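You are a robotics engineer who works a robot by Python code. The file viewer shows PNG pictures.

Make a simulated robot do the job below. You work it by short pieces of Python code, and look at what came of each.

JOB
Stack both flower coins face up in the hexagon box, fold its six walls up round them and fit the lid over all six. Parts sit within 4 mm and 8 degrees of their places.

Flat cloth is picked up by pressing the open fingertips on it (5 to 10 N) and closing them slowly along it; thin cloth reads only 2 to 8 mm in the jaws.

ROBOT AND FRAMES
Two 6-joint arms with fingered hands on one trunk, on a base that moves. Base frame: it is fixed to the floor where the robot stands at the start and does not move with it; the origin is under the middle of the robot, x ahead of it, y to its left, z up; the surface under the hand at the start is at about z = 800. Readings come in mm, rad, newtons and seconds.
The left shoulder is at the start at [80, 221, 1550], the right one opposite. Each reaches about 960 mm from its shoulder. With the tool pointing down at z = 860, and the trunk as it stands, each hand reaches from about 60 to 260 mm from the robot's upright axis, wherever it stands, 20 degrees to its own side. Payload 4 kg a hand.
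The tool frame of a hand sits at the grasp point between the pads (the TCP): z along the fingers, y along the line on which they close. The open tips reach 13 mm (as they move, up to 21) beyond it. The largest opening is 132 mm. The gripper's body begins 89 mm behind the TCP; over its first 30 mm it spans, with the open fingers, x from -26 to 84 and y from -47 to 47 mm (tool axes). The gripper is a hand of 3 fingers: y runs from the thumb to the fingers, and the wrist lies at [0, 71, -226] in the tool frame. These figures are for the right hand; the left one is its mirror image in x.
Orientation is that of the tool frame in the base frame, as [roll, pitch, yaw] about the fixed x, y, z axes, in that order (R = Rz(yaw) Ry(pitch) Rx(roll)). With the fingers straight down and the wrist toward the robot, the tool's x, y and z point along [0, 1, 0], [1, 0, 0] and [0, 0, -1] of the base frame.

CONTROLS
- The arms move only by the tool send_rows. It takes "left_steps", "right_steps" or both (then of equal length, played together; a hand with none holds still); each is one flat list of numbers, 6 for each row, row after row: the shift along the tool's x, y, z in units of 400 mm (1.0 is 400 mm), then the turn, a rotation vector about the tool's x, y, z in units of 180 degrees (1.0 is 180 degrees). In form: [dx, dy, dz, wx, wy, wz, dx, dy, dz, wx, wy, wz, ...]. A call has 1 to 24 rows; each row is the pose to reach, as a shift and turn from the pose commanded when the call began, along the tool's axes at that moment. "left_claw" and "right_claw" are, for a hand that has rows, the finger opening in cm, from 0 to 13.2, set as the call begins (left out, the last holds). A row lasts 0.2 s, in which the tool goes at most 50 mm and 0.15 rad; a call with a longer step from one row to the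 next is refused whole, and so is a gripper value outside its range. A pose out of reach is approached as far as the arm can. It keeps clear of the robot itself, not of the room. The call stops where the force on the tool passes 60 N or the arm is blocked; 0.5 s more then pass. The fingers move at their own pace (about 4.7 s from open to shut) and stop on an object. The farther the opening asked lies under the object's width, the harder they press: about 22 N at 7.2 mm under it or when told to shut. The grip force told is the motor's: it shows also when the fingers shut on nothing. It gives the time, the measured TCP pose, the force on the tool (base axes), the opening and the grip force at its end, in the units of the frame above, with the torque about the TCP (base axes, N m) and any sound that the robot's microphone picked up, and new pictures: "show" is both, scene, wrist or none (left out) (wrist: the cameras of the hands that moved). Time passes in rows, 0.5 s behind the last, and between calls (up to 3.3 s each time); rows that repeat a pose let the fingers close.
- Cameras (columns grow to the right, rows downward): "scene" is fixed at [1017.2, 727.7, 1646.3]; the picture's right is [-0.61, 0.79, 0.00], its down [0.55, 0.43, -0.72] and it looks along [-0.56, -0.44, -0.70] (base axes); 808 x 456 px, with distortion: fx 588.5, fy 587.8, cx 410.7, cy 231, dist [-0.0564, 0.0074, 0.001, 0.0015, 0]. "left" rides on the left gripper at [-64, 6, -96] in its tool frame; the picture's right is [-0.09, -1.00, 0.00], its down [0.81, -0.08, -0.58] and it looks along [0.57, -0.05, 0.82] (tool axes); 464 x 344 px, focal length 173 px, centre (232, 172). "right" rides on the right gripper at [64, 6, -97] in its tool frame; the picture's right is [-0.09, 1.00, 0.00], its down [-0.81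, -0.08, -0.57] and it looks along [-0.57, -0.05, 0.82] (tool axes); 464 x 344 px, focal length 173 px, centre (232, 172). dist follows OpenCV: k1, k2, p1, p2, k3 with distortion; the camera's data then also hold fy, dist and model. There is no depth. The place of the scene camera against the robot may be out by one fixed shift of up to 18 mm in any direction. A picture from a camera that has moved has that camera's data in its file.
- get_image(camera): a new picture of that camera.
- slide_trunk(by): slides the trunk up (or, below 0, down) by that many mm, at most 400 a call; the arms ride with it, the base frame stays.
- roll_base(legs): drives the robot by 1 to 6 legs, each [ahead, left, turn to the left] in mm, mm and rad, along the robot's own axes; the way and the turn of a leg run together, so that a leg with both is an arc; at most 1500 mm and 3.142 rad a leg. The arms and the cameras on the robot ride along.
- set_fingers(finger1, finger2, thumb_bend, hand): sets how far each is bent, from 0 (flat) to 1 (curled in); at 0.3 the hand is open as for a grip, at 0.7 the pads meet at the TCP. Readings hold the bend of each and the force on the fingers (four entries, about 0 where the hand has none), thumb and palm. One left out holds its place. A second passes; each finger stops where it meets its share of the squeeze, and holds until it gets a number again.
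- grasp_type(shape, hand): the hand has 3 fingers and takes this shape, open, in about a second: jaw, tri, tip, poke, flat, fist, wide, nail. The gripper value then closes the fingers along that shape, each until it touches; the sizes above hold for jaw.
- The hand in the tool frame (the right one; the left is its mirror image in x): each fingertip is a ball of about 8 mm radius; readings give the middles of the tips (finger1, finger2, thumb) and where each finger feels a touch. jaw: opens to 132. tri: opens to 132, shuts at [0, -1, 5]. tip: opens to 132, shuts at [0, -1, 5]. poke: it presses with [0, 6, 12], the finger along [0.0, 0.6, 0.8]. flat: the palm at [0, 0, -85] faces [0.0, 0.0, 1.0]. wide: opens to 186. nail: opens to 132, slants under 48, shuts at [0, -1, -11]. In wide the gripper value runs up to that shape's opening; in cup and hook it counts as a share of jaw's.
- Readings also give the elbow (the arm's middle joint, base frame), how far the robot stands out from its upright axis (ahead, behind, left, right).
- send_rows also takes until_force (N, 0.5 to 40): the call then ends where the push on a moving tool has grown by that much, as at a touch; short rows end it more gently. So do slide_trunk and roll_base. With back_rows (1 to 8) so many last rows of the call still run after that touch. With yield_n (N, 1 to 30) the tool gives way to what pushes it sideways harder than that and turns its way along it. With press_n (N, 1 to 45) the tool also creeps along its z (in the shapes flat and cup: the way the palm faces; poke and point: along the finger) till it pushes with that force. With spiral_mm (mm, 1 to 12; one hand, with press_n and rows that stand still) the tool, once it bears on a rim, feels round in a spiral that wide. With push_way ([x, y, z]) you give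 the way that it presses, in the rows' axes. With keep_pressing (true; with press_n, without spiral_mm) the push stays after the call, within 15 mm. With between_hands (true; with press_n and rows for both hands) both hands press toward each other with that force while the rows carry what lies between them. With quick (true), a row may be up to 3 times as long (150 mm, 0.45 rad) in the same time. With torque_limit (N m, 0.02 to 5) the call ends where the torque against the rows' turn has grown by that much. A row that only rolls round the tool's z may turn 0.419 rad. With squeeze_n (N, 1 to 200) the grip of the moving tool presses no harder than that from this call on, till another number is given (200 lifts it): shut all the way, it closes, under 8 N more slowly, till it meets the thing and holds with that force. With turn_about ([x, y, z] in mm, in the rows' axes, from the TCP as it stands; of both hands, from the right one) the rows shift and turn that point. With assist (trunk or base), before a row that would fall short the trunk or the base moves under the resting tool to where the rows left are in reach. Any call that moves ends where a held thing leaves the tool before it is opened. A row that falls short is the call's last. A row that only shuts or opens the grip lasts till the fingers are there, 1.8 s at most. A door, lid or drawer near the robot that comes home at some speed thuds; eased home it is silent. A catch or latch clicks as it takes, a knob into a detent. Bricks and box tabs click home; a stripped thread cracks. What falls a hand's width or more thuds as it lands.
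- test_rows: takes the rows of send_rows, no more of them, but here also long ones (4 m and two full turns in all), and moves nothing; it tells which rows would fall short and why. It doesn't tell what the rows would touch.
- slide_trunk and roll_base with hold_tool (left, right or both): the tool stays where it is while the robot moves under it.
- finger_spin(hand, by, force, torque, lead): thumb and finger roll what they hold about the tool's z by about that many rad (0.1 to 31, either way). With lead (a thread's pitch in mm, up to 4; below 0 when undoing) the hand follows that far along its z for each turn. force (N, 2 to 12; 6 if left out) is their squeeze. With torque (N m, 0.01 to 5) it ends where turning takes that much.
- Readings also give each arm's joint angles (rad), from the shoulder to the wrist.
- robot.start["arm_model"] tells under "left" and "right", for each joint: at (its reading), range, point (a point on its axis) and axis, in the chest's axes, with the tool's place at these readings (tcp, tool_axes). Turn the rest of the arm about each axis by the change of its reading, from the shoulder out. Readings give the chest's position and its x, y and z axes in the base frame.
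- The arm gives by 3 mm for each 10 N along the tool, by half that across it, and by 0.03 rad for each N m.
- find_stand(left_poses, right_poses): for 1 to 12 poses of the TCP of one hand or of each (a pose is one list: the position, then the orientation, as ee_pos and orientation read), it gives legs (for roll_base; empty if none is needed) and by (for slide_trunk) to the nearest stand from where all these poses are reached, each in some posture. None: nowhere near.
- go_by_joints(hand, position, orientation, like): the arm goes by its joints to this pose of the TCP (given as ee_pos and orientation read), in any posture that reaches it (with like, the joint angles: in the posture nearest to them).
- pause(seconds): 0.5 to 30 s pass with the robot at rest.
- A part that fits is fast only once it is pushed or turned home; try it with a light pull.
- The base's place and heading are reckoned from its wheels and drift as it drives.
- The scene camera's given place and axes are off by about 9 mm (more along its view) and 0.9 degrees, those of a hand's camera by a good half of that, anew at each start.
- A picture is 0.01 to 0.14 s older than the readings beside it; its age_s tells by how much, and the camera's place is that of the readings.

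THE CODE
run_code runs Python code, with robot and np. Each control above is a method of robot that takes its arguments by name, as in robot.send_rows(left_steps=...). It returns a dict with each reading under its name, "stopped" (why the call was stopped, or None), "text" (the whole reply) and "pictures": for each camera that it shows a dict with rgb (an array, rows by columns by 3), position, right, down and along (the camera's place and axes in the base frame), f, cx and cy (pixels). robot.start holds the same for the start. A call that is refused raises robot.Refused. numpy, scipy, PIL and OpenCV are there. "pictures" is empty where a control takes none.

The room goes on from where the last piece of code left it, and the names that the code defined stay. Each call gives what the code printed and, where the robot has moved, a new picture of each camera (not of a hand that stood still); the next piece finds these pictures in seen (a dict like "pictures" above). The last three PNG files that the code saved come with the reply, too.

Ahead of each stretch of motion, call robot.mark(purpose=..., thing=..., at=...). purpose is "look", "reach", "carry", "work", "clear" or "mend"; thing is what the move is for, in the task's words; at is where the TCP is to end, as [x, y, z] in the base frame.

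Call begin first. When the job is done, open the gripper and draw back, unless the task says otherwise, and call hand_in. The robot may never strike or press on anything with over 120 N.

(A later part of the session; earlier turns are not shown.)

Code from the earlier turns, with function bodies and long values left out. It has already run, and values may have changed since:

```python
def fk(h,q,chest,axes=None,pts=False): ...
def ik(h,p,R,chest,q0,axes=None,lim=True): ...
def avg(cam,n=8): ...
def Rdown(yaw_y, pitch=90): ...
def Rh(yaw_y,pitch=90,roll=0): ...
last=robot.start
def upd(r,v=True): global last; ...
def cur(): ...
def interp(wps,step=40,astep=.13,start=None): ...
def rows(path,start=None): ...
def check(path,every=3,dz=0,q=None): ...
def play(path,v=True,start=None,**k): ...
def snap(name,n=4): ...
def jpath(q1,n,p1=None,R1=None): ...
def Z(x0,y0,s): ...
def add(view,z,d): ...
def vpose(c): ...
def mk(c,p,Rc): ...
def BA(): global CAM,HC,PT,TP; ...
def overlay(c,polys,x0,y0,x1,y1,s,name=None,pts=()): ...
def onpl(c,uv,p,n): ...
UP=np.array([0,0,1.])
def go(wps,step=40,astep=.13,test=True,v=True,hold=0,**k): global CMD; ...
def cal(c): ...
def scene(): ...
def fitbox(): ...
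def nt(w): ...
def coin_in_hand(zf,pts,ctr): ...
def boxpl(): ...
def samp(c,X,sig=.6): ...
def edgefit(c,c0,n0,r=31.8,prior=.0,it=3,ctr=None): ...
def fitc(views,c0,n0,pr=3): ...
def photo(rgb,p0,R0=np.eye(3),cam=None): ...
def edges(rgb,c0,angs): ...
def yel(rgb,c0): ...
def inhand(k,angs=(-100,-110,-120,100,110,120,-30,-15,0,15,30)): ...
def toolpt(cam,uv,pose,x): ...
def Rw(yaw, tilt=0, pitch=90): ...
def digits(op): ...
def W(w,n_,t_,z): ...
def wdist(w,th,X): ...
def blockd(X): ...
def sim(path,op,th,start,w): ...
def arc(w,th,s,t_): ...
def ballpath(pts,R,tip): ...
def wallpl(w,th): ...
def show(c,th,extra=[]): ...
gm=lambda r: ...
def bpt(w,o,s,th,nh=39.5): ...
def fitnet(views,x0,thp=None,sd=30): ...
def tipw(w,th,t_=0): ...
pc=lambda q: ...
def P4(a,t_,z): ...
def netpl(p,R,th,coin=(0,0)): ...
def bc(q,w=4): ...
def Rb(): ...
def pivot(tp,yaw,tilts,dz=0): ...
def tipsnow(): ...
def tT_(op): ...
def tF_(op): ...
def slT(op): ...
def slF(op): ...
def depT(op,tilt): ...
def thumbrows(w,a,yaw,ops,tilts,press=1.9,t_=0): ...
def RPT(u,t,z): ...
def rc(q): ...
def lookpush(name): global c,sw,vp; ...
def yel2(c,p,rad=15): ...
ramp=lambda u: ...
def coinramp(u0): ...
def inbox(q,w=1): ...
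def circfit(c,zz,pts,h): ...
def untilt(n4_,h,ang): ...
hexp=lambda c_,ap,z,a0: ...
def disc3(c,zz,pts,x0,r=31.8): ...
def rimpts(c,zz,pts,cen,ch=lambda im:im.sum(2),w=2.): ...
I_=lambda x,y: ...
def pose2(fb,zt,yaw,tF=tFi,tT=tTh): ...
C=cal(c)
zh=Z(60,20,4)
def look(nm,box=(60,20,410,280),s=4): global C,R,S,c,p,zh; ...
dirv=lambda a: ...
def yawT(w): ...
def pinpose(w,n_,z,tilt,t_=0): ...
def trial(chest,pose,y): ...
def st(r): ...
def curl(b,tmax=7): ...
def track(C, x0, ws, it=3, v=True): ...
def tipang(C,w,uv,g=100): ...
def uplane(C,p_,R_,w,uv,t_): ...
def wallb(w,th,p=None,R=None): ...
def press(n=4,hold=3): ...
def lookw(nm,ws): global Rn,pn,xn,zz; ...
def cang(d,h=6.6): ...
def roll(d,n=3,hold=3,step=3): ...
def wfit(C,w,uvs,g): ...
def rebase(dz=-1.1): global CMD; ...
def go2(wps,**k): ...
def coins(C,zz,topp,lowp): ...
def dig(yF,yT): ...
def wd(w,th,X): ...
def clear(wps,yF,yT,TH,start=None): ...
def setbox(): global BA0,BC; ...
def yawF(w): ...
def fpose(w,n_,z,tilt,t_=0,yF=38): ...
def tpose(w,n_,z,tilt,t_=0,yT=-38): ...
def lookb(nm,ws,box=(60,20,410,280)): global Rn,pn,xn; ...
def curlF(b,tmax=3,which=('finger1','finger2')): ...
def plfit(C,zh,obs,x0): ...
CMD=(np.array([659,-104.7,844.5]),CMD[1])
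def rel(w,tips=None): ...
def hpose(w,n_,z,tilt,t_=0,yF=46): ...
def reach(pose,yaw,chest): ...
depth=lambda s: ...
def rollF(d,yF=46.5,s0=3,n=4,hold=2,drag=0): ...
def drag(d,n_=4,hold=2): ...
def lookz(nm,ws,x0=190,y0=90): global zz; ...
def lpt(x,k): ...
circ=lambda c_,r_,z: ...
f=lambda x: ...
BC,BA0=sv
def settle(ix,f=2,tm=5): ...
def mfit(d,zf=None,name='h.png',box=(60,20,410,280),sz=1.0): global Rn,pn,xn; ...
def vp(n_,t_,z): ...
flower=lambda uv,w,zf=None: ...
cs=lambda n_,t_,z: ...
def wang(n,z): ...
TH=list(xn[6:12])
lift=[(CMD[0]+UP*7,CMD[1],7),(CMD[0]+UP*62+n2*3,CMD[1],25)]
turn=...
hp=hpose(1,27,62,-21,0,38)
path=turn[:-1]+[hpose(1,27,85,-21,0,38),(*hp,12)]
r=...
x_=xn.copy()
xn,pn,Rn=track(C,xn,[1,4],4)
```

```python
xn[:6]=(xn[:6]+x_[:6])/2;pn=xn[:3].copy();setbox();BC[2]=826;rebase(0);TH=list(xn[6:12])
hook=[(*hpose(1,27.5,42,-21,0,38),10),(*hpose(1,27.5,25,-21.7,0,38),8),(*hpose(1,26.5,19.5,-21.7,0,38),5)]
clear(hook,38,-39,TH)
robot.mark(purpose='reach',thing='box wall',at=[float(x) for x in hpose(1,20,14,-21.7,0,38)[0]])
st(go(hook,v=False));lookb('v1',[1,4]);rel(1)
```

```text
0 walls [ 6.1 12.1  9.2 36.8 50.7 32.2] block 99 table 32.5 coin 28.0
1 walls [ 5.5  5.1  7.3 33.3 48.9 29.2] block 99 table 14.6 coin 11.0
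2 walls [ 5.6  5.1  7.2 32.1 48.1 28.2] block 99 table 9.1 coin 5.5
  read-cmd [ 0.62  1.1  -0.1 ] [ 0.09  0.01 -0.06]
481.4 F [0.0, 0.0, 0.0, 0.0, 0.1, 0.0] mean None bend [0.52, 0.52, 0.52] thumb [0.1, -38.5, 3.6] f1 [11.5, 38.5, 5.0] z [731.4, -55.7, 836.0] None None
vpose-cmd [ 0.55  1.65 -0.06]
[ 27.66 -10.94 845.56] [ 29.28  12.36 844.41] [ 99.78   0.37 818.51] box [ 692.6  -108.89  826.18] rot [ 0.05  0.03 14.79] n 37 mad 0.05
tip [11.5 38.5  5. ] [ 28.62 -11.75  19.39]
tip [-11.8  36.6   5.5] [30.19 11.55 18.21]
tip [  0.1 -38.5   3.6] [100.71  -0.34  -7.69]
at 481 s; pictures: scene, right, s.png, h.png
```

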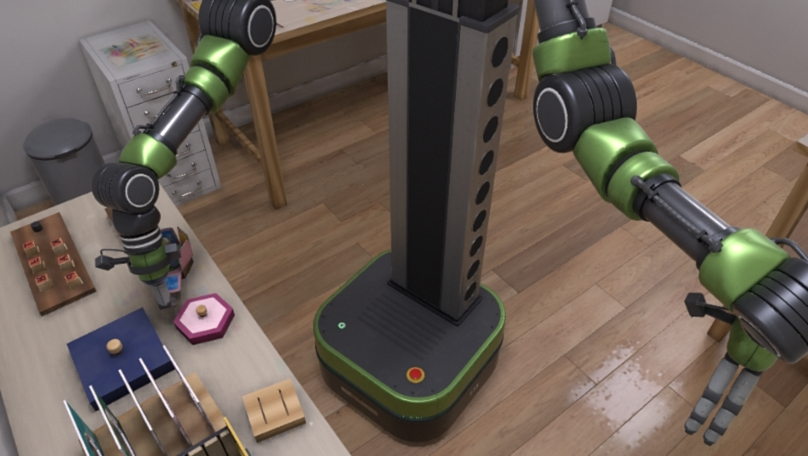

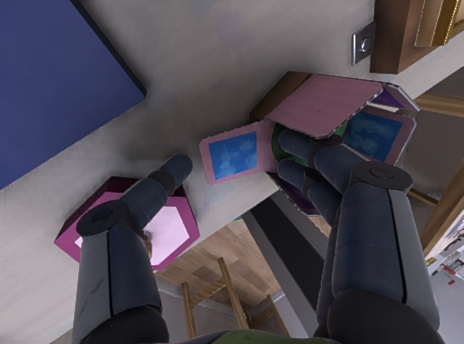

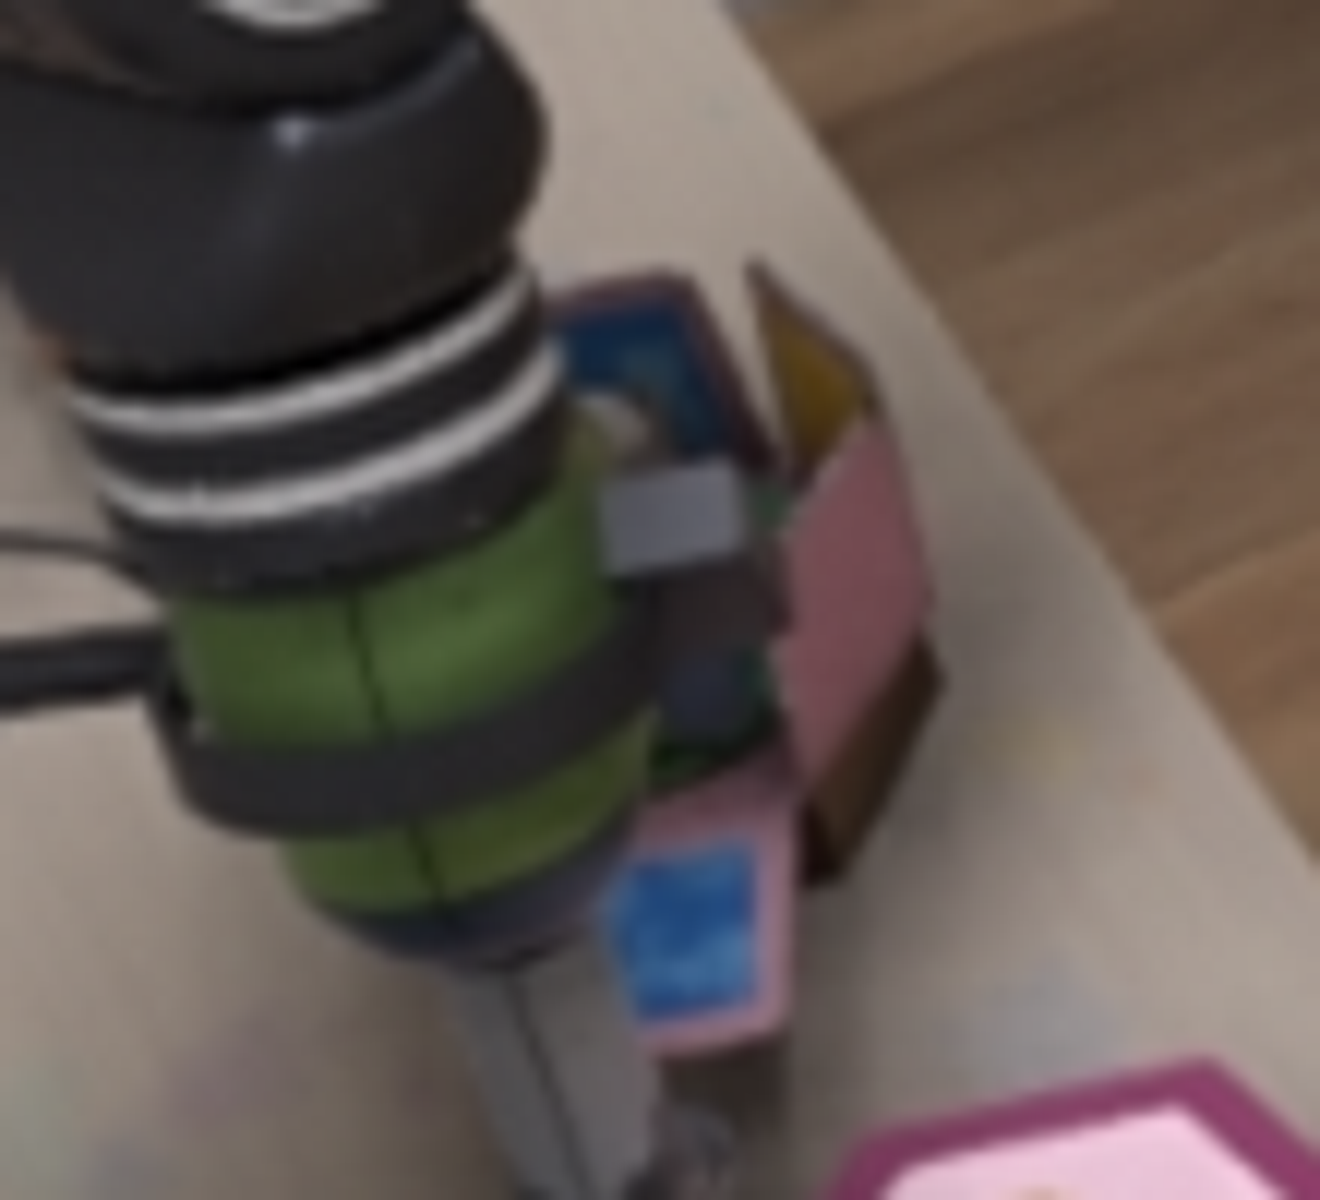

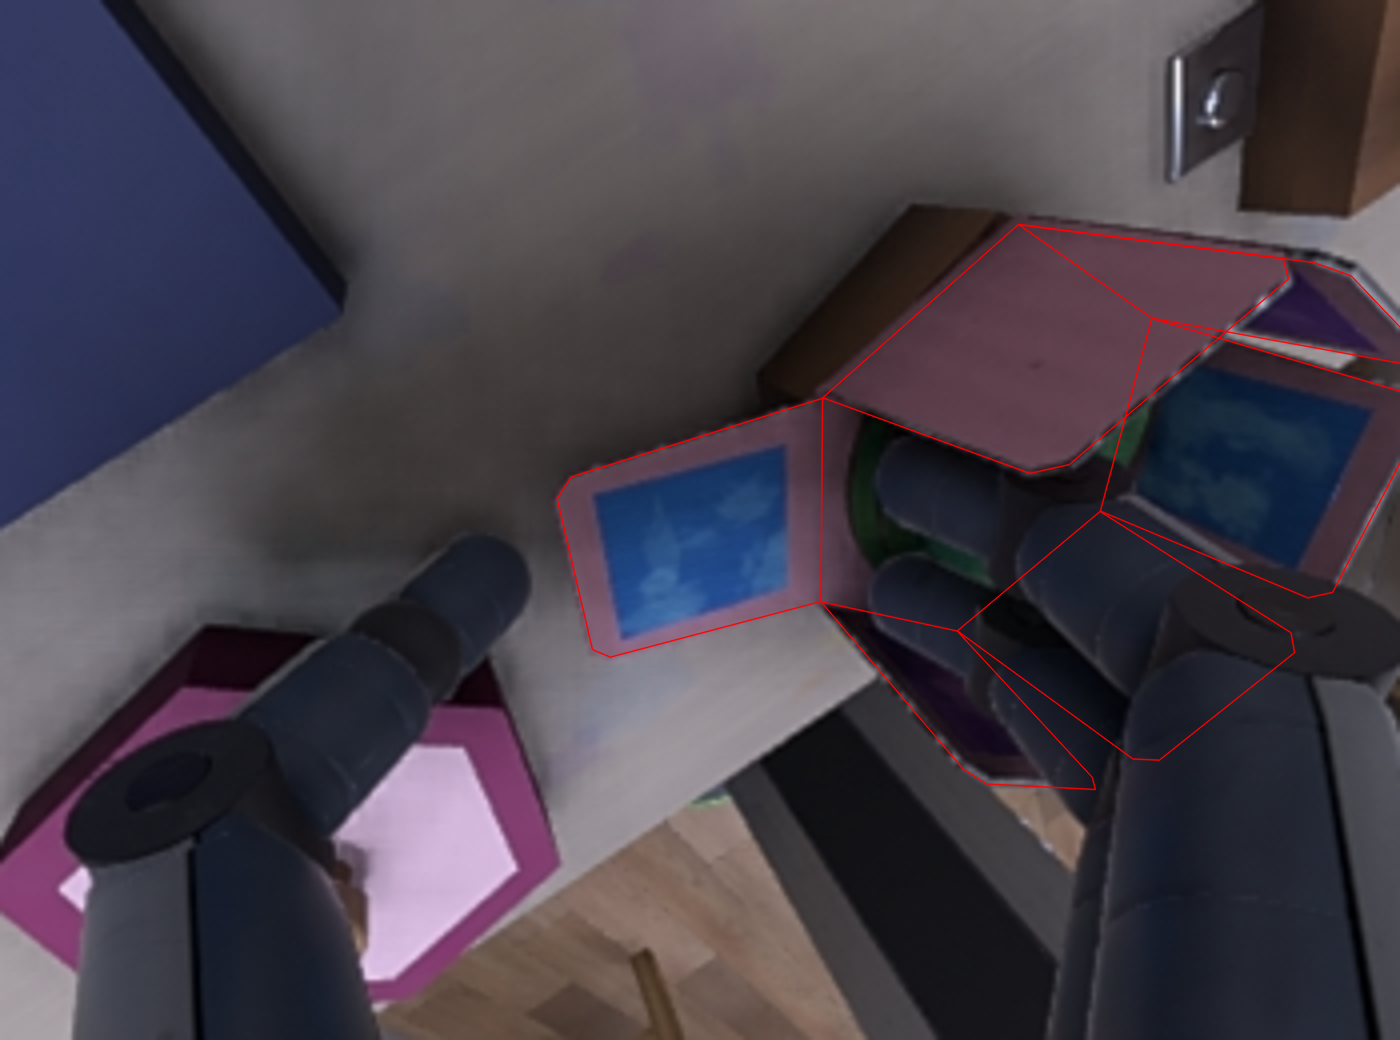

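```python
setbox();BC[2]=pn[2];rebase(0)
hook=[(*hpose(1,25,17.5,-22.3,0,38),5),(*hpose(1,19.3,16.3,-22.3,0,38),5)]
clear(hook,38,-39,TH)
st(go(hook,v=False));lookb('v2',[1,4]);rel(1)
```

```text
0 walls [ 5.   6.1  6.7 31.1 46.8 27.4] block 99 table 6.5 coin 3.5
1 walls [ 7.1  2.3  8.7 28.  41.2 24.3] block 99 table 5.3 coin 2.3
  read-cmd [ 1.63 -0.45 -0.49] [0.13 0.12 0.04]
482.3 F [0.0, 0.1, 0.0, 0.1, 0.1, 0.0] mean None bend [0.52, 0.52, 0.52] thumb [0.1, -38.5, 3.6] f1 [11.5, 38.5, 5.0] z [727.0, -63.5, 832.2] None None
vpose-cmd [ 1.26 -0.49 -0.94]
[ 19.17 -12.87 841.64] [ 20.72  10.44 840.53] [ 90.98  -1.32 813.86] box [ 693.55 -109.    826.1 ] rot [ 0.14  0.01 14.89] n 36 mad 0.06
tip [11.5 38.5  5. ] [ 18.71 -12.03  15.53]
tip [-11.8  36.6   5.5] [20.3  11.27 14.38]
tip [  0.1 -38.5   3.6] [ 90.49  -0.67 -12.39]
at 482 s; pictures: scene, right, s.png, h.png
```

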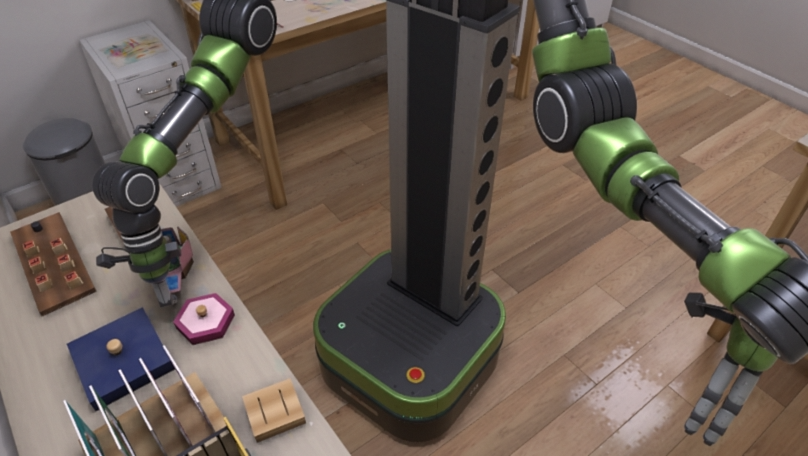

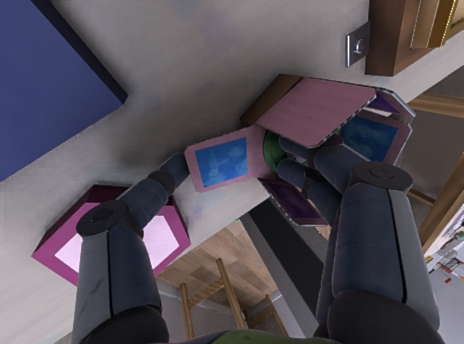

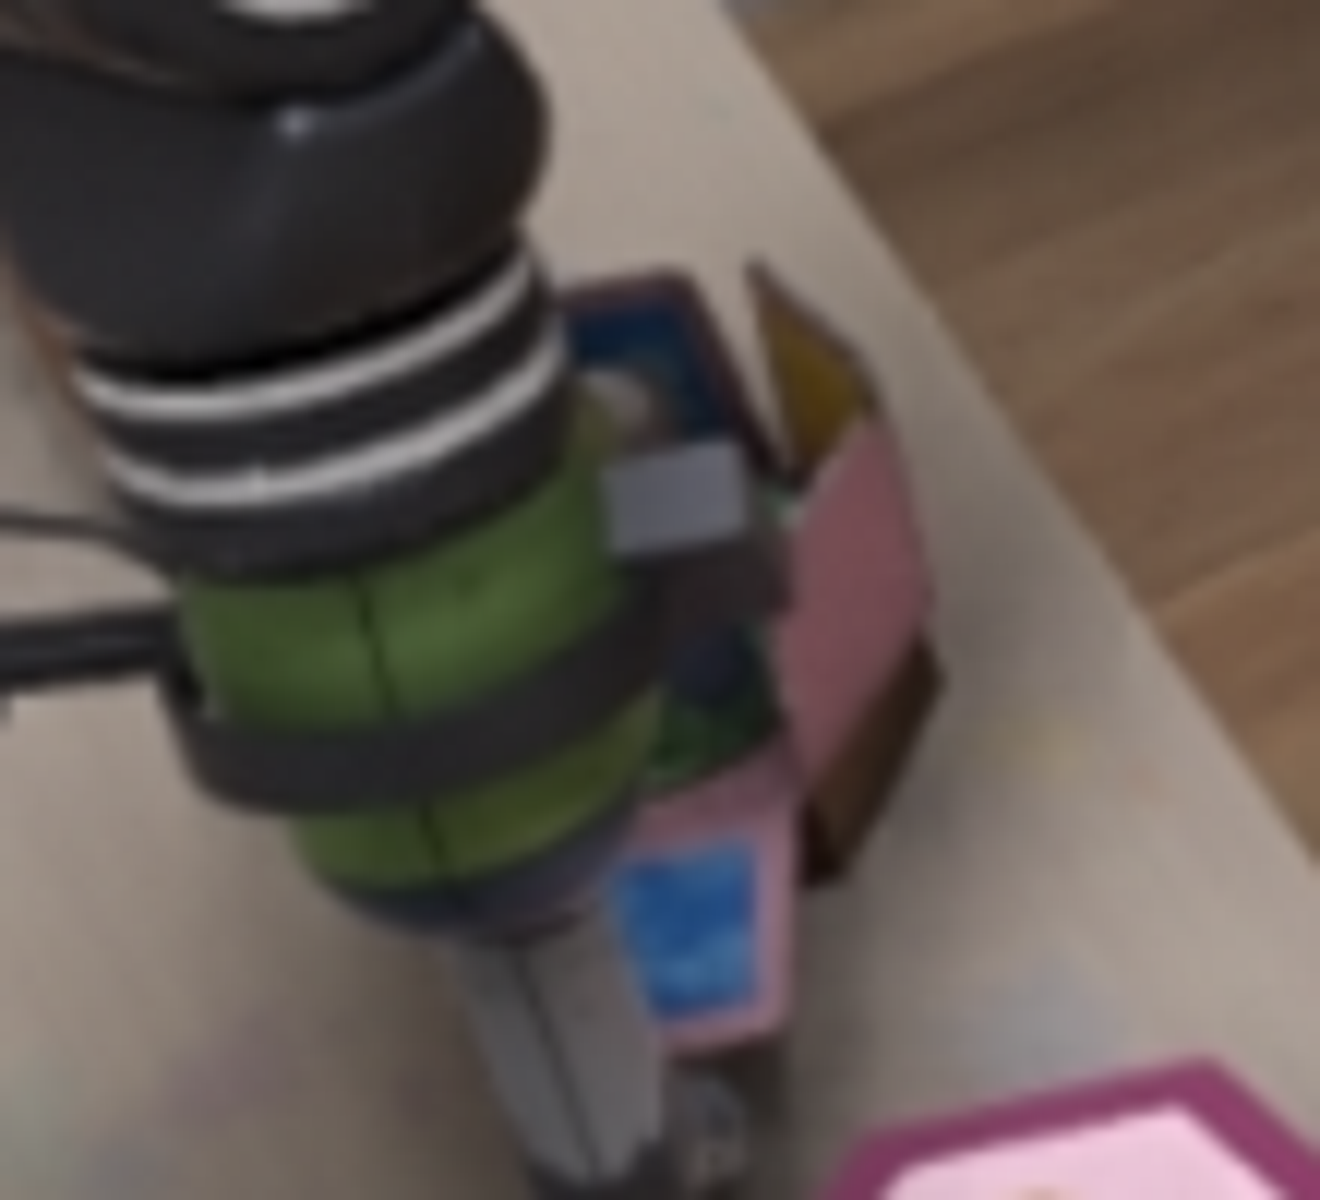

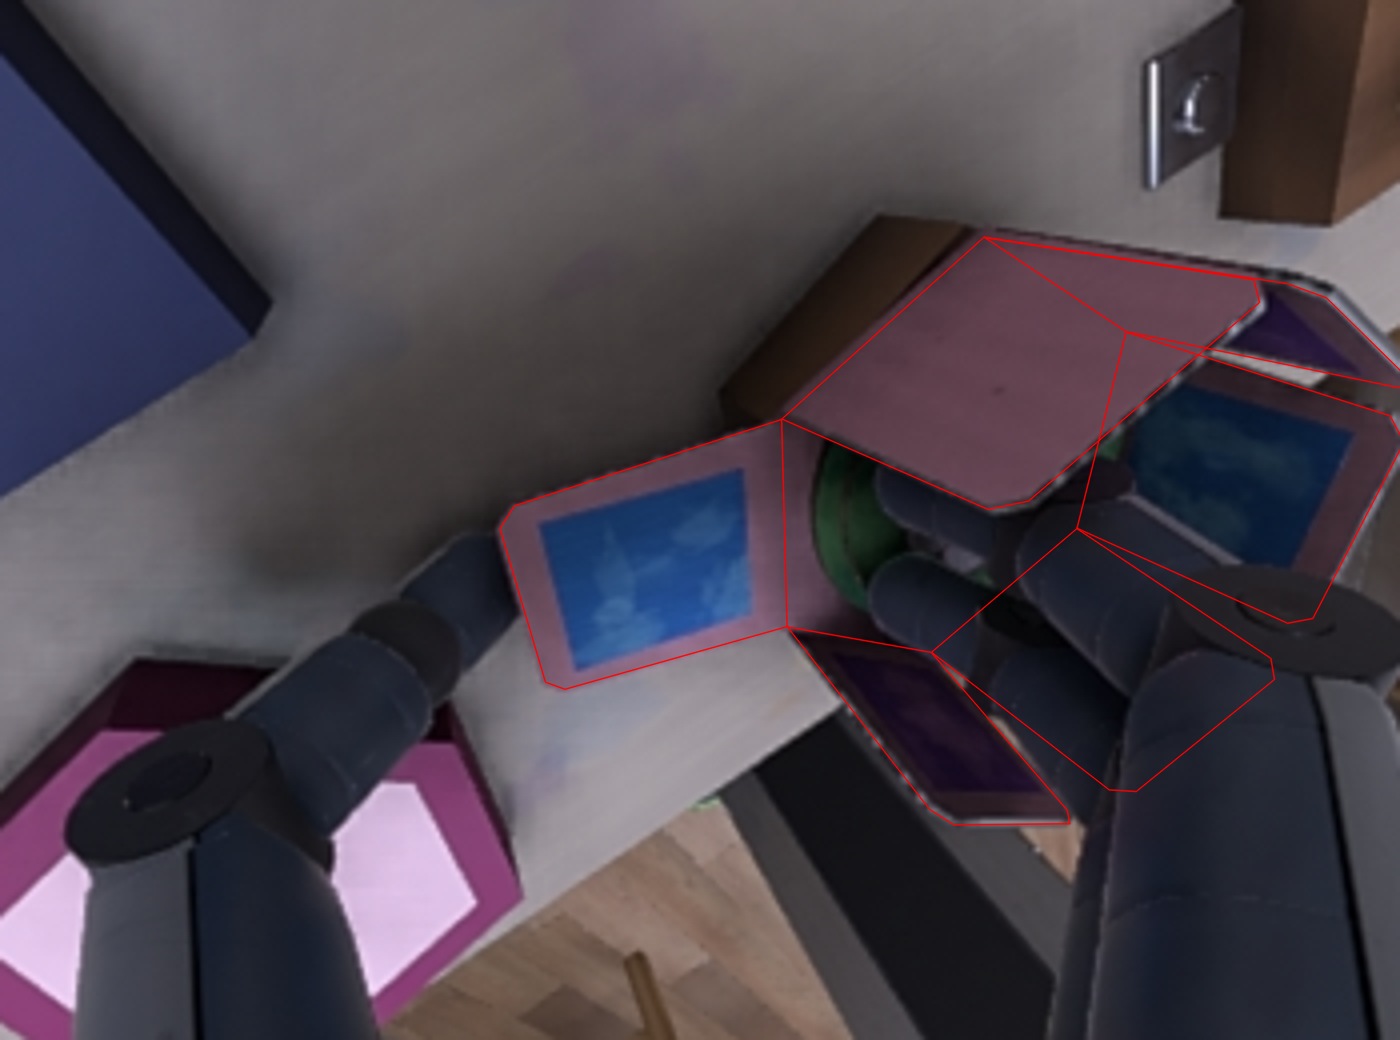

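```python
robot.mark(purpose='work',thing='box wall',at=[float(x) for x in cur()[0]-UP*2])
press(4,2);settle([0,1])
if sum(last['right_finger forces'][:2])>2 and last['right_finger forces'][4]<.5: r=curl(.86,2.5)
look('v3');overlay(C,[wallb(w,xn[6+w]) for w in range(6)],60,20,410,280,4,'h.png');rel(1)
```

```text
read-cmd [ 1.93 -0.85 -3.89] [-0.06  0.25  0.04]
483.4 F [1.9, 2.4, 0.1, 0.0, 0.2, 0.0] mean [-0.12, 0.27, 2.23] bend [0.51, 0.51, 0.52] thumb [0.1, -38.5, 3.6] f1 [12.4, 39.2, 4.6] z [727.3, -63.9, 828.8] 4 None
484.6 F [2.0, 2.3, 0.0, 0.1, 0.5, 0.1] mean [0.24, 0.76, 4.1] bend [0.51, 0.51, 0.95] thumb [-0.2, 11.1, -13.3] f1 [12.4, 39.2, 4.6] z [727.3, -63.9, 828.7] None None
485.2 F [1.9, 2.2, 0.0, 0.1, 0.5, 0.1] mean [0.0, 0.9, 4.19] bend [0.51, 0.51, 0.95] thumb [0.1, 12.2, -12.5] f1 [12.4, 39.2, 4.6] z [727.3, -63.9, 828.7] None None
485.7 F [2.0, 2.2, 0.1, 0.1, 0.3, 0.1] mean [0.4, 0.73, 3.98] bend [0.51, 0.51, 0.95] thumb [0.1, 12.2, -12.5] f1 [12.4, 39.2, 4.6] z [727.2, -64.0, 828.7] None None
486.2 F [1.9, 2.2, 0.0, 0.0, 0.4, 0.0] mean [0.26, 0.4, 4.31] bend [0.51, 0.51, 0.95] thumb [0.1, 12.2, -12.5] f1 [12.4, 39.2, 4.6] z [727.2, -64.0, 828.7] None None
486.7 F [2.0, 2.2, 0.0, 0.1, 0.4, 0.0] mean [-0.18, 1.02, 3.92] bend [0.51, 0.51, 0.95] thumb [0.1, 12.2, -12.5] f1 [12.4, 39.2, 4.6] z [727.2, -64.0, 828.7] None None
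487.2 F [2.1, 2.2, 0.0, 0.0, 0.4, 0.0] mean [0.06, 0.14, 3.82] bend [0.51, 0.51, 0.95] thumb [0.1, 12.2, -12.5] f1 [12.4, 39.2, 4.6] z [727.2, -64.0, 828.7] None None
vpose-cmd [ 1.36 -0.56 -3.7 ]
[ 18.74 -13.9  839.77] [ 18.97  11.   839.12] [ 50.22  -1.55 845.22] tip [12.4 39.2  4.6] [ 18.28 -13.07  13.67]
tip [-12.5  38.7   5.1] [18.55 11.83 12.97]
tip [  0.1  12.2 -12.5] [49.78 -0.76 19.04]
at 487 s; pictures: scene, right, s.png, h.png
```

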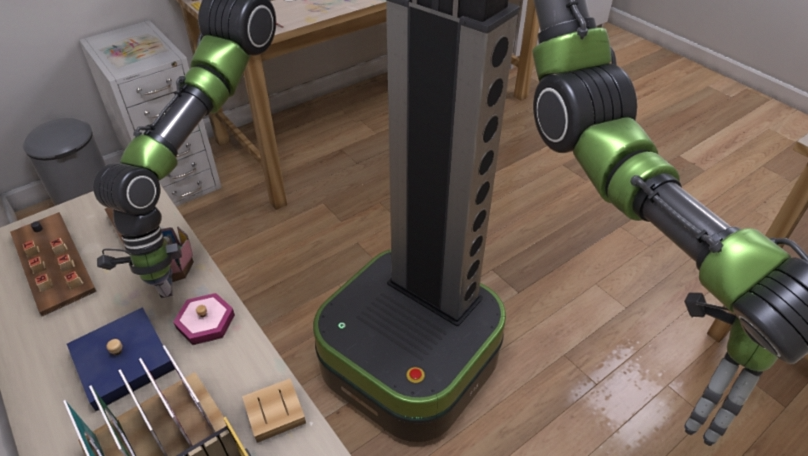

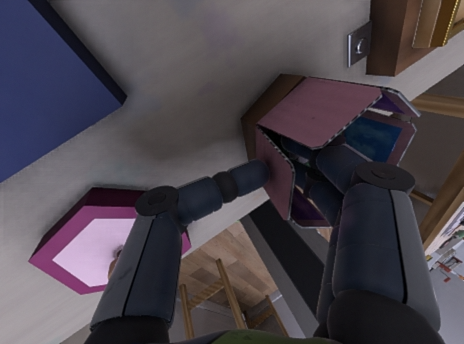

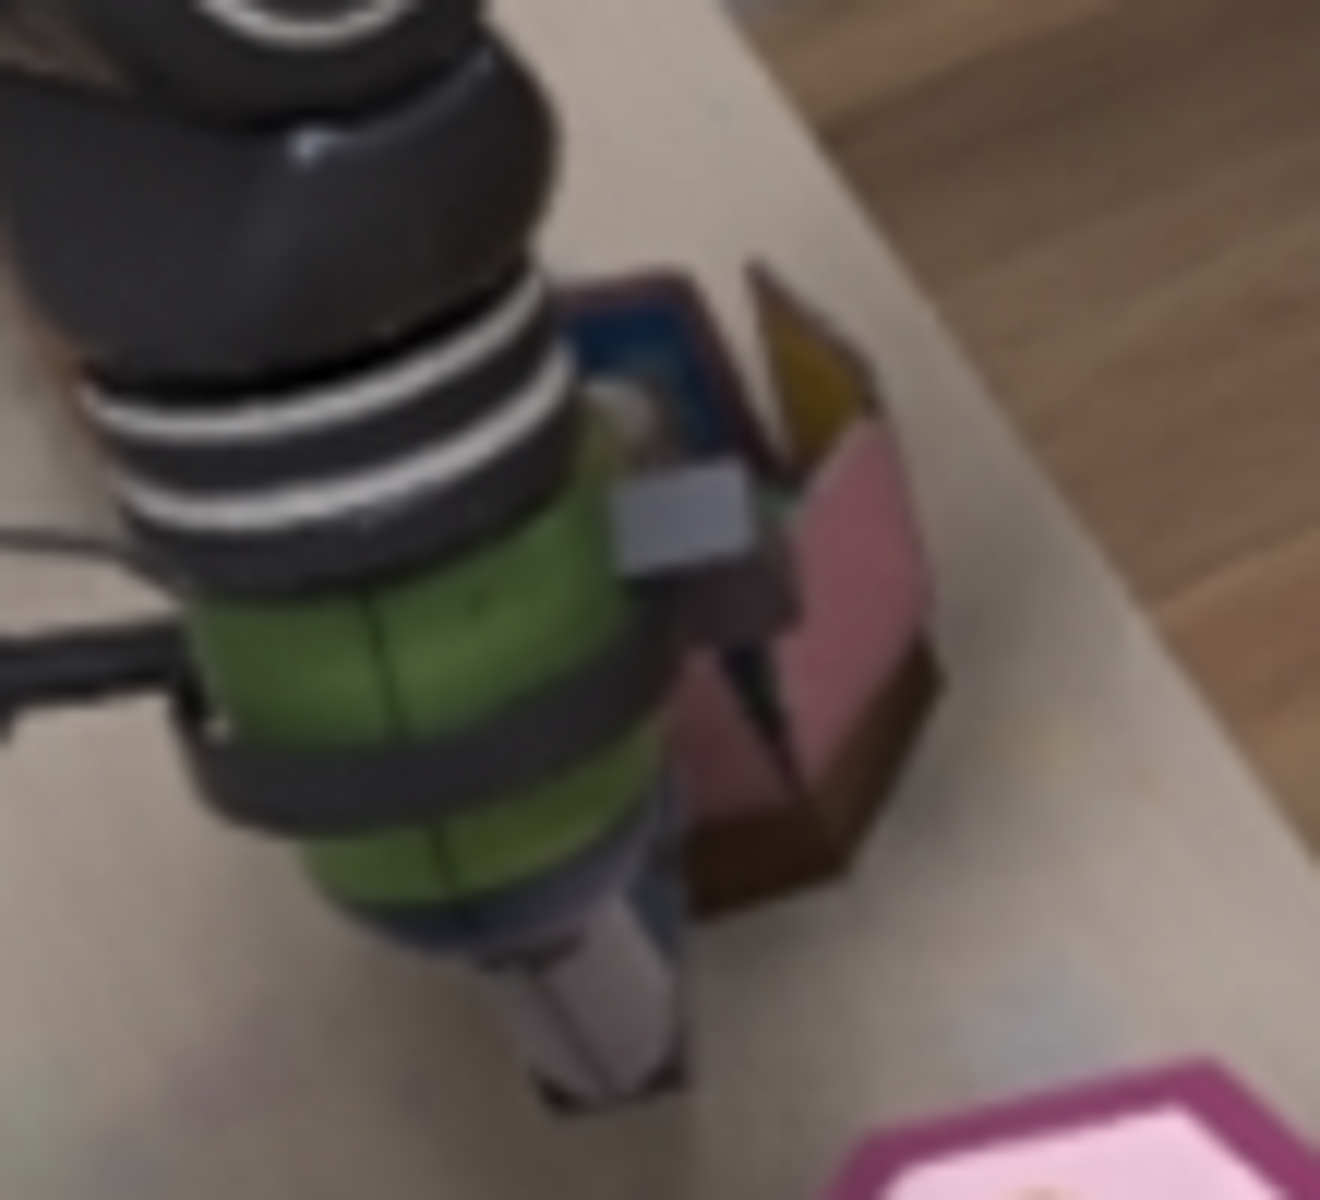

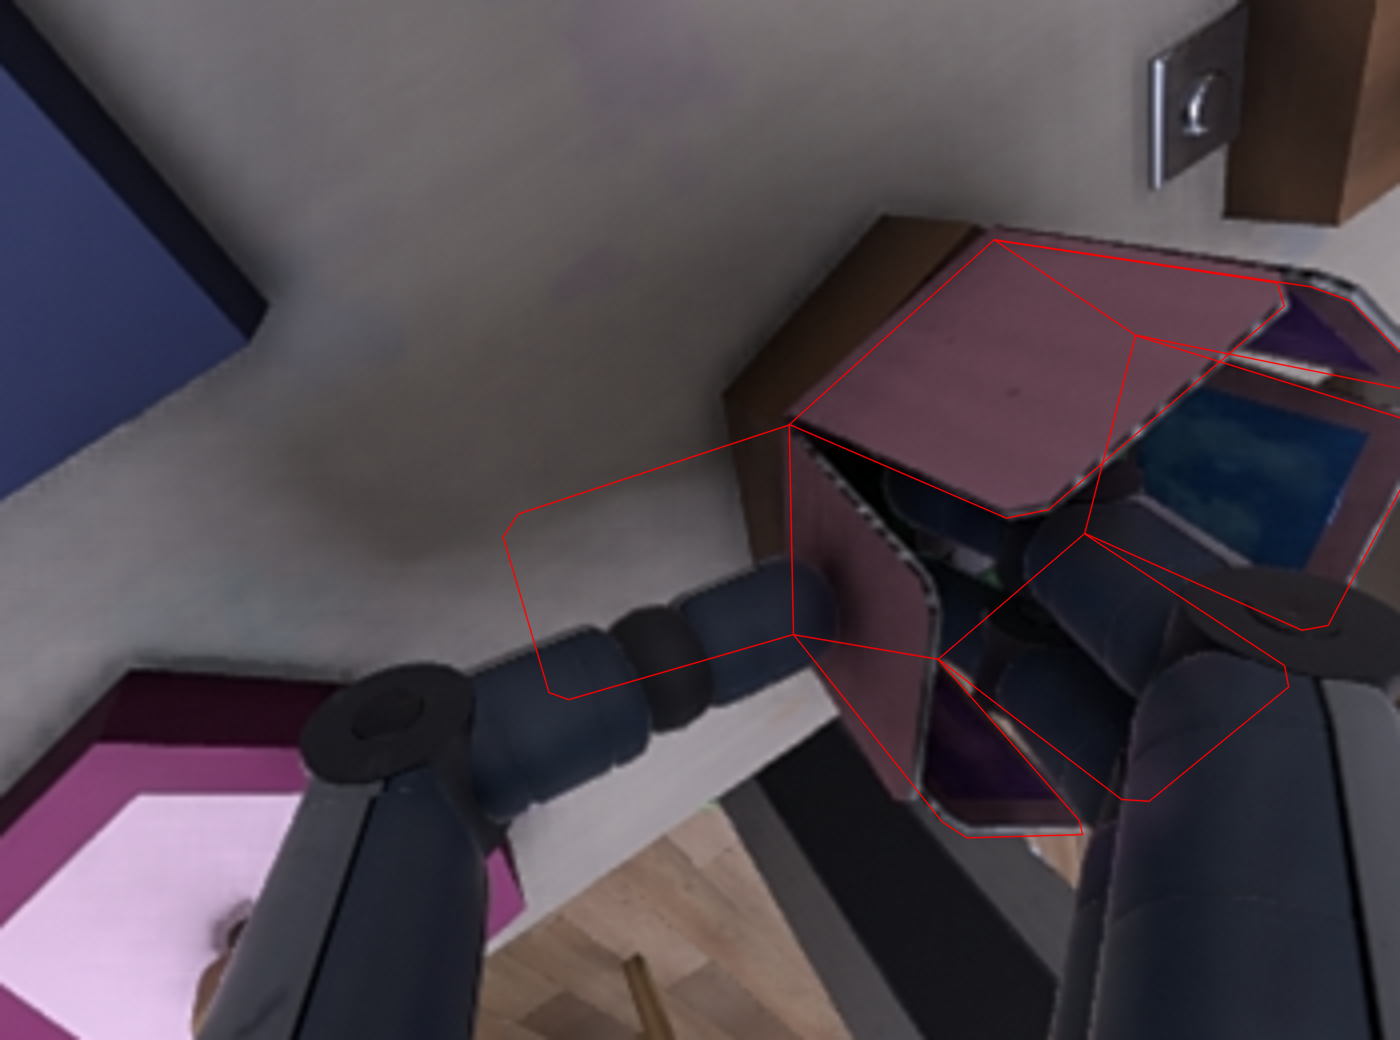

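```python
r=curl(.53,2);look('v4');rebase(-1)
robot.mark(purpose='reach',thing='box wall',at=[float(x) for x in hpose(1,-9,17,-1,0,38)[0]])
if abs(last['right_bend'][2]-.53)<.04:
    r=go([(CMD[0]+UP*7,None)],v=False);print(r['stopped']);st(r)
    r=curl(.44,1.5)
look('v5');rel(1);overlay(C,[wallb(w,xn[6+w] if w!=1 else 47) for w in range(6)],60,20,410,280,4,'h.png')
```

```text
488.6 F [0.0, 0.0, 0.1, 0.1, 5.1, 0.0] mean [0.1, 0.18, 4.05] bend [0.51, 0.51, 0.48] thumb [0.5, -44.5, 2.1] f1 [12.4, 39.2, 4.6] z [727.3, -65.0, 829.9] None None
hold lost
489.8 F [2.9, 1.9, 0.0, 0.1, 0.0, 0.1] mean [0.34, 1.27, 8.39] bend [0.51, 0.52, 0.58] thumb [-0.3, -34.0, 6.2] f1 [12.4, 39.2, 4.6] z [727.0, -64.4, 830.9] None None
vpose-cmd [ 1.81 -0.61 -2.62]
[ 18.88 -14.22 840.61] [ 19.92  10.58 840.  ] [ 86.05  -1.51 811.48] vpose-cmd [0. 0. 1.]
[ 18.88 -14.22 840.61] [ 19.92  10.58 840.  ] [ 86.05  -1.51 811.48] tip [12.4 39.2  4.6] [ 18.41 -13.39  14.51]
tip [-12.4  38.    4.8] [19.5  11.41 13.85]
tip [ -0.3 -34.    6.2] [ 85.56  -0.85 -14.76]
at 490 s; pictures: scene, right, s.png, h.png
```

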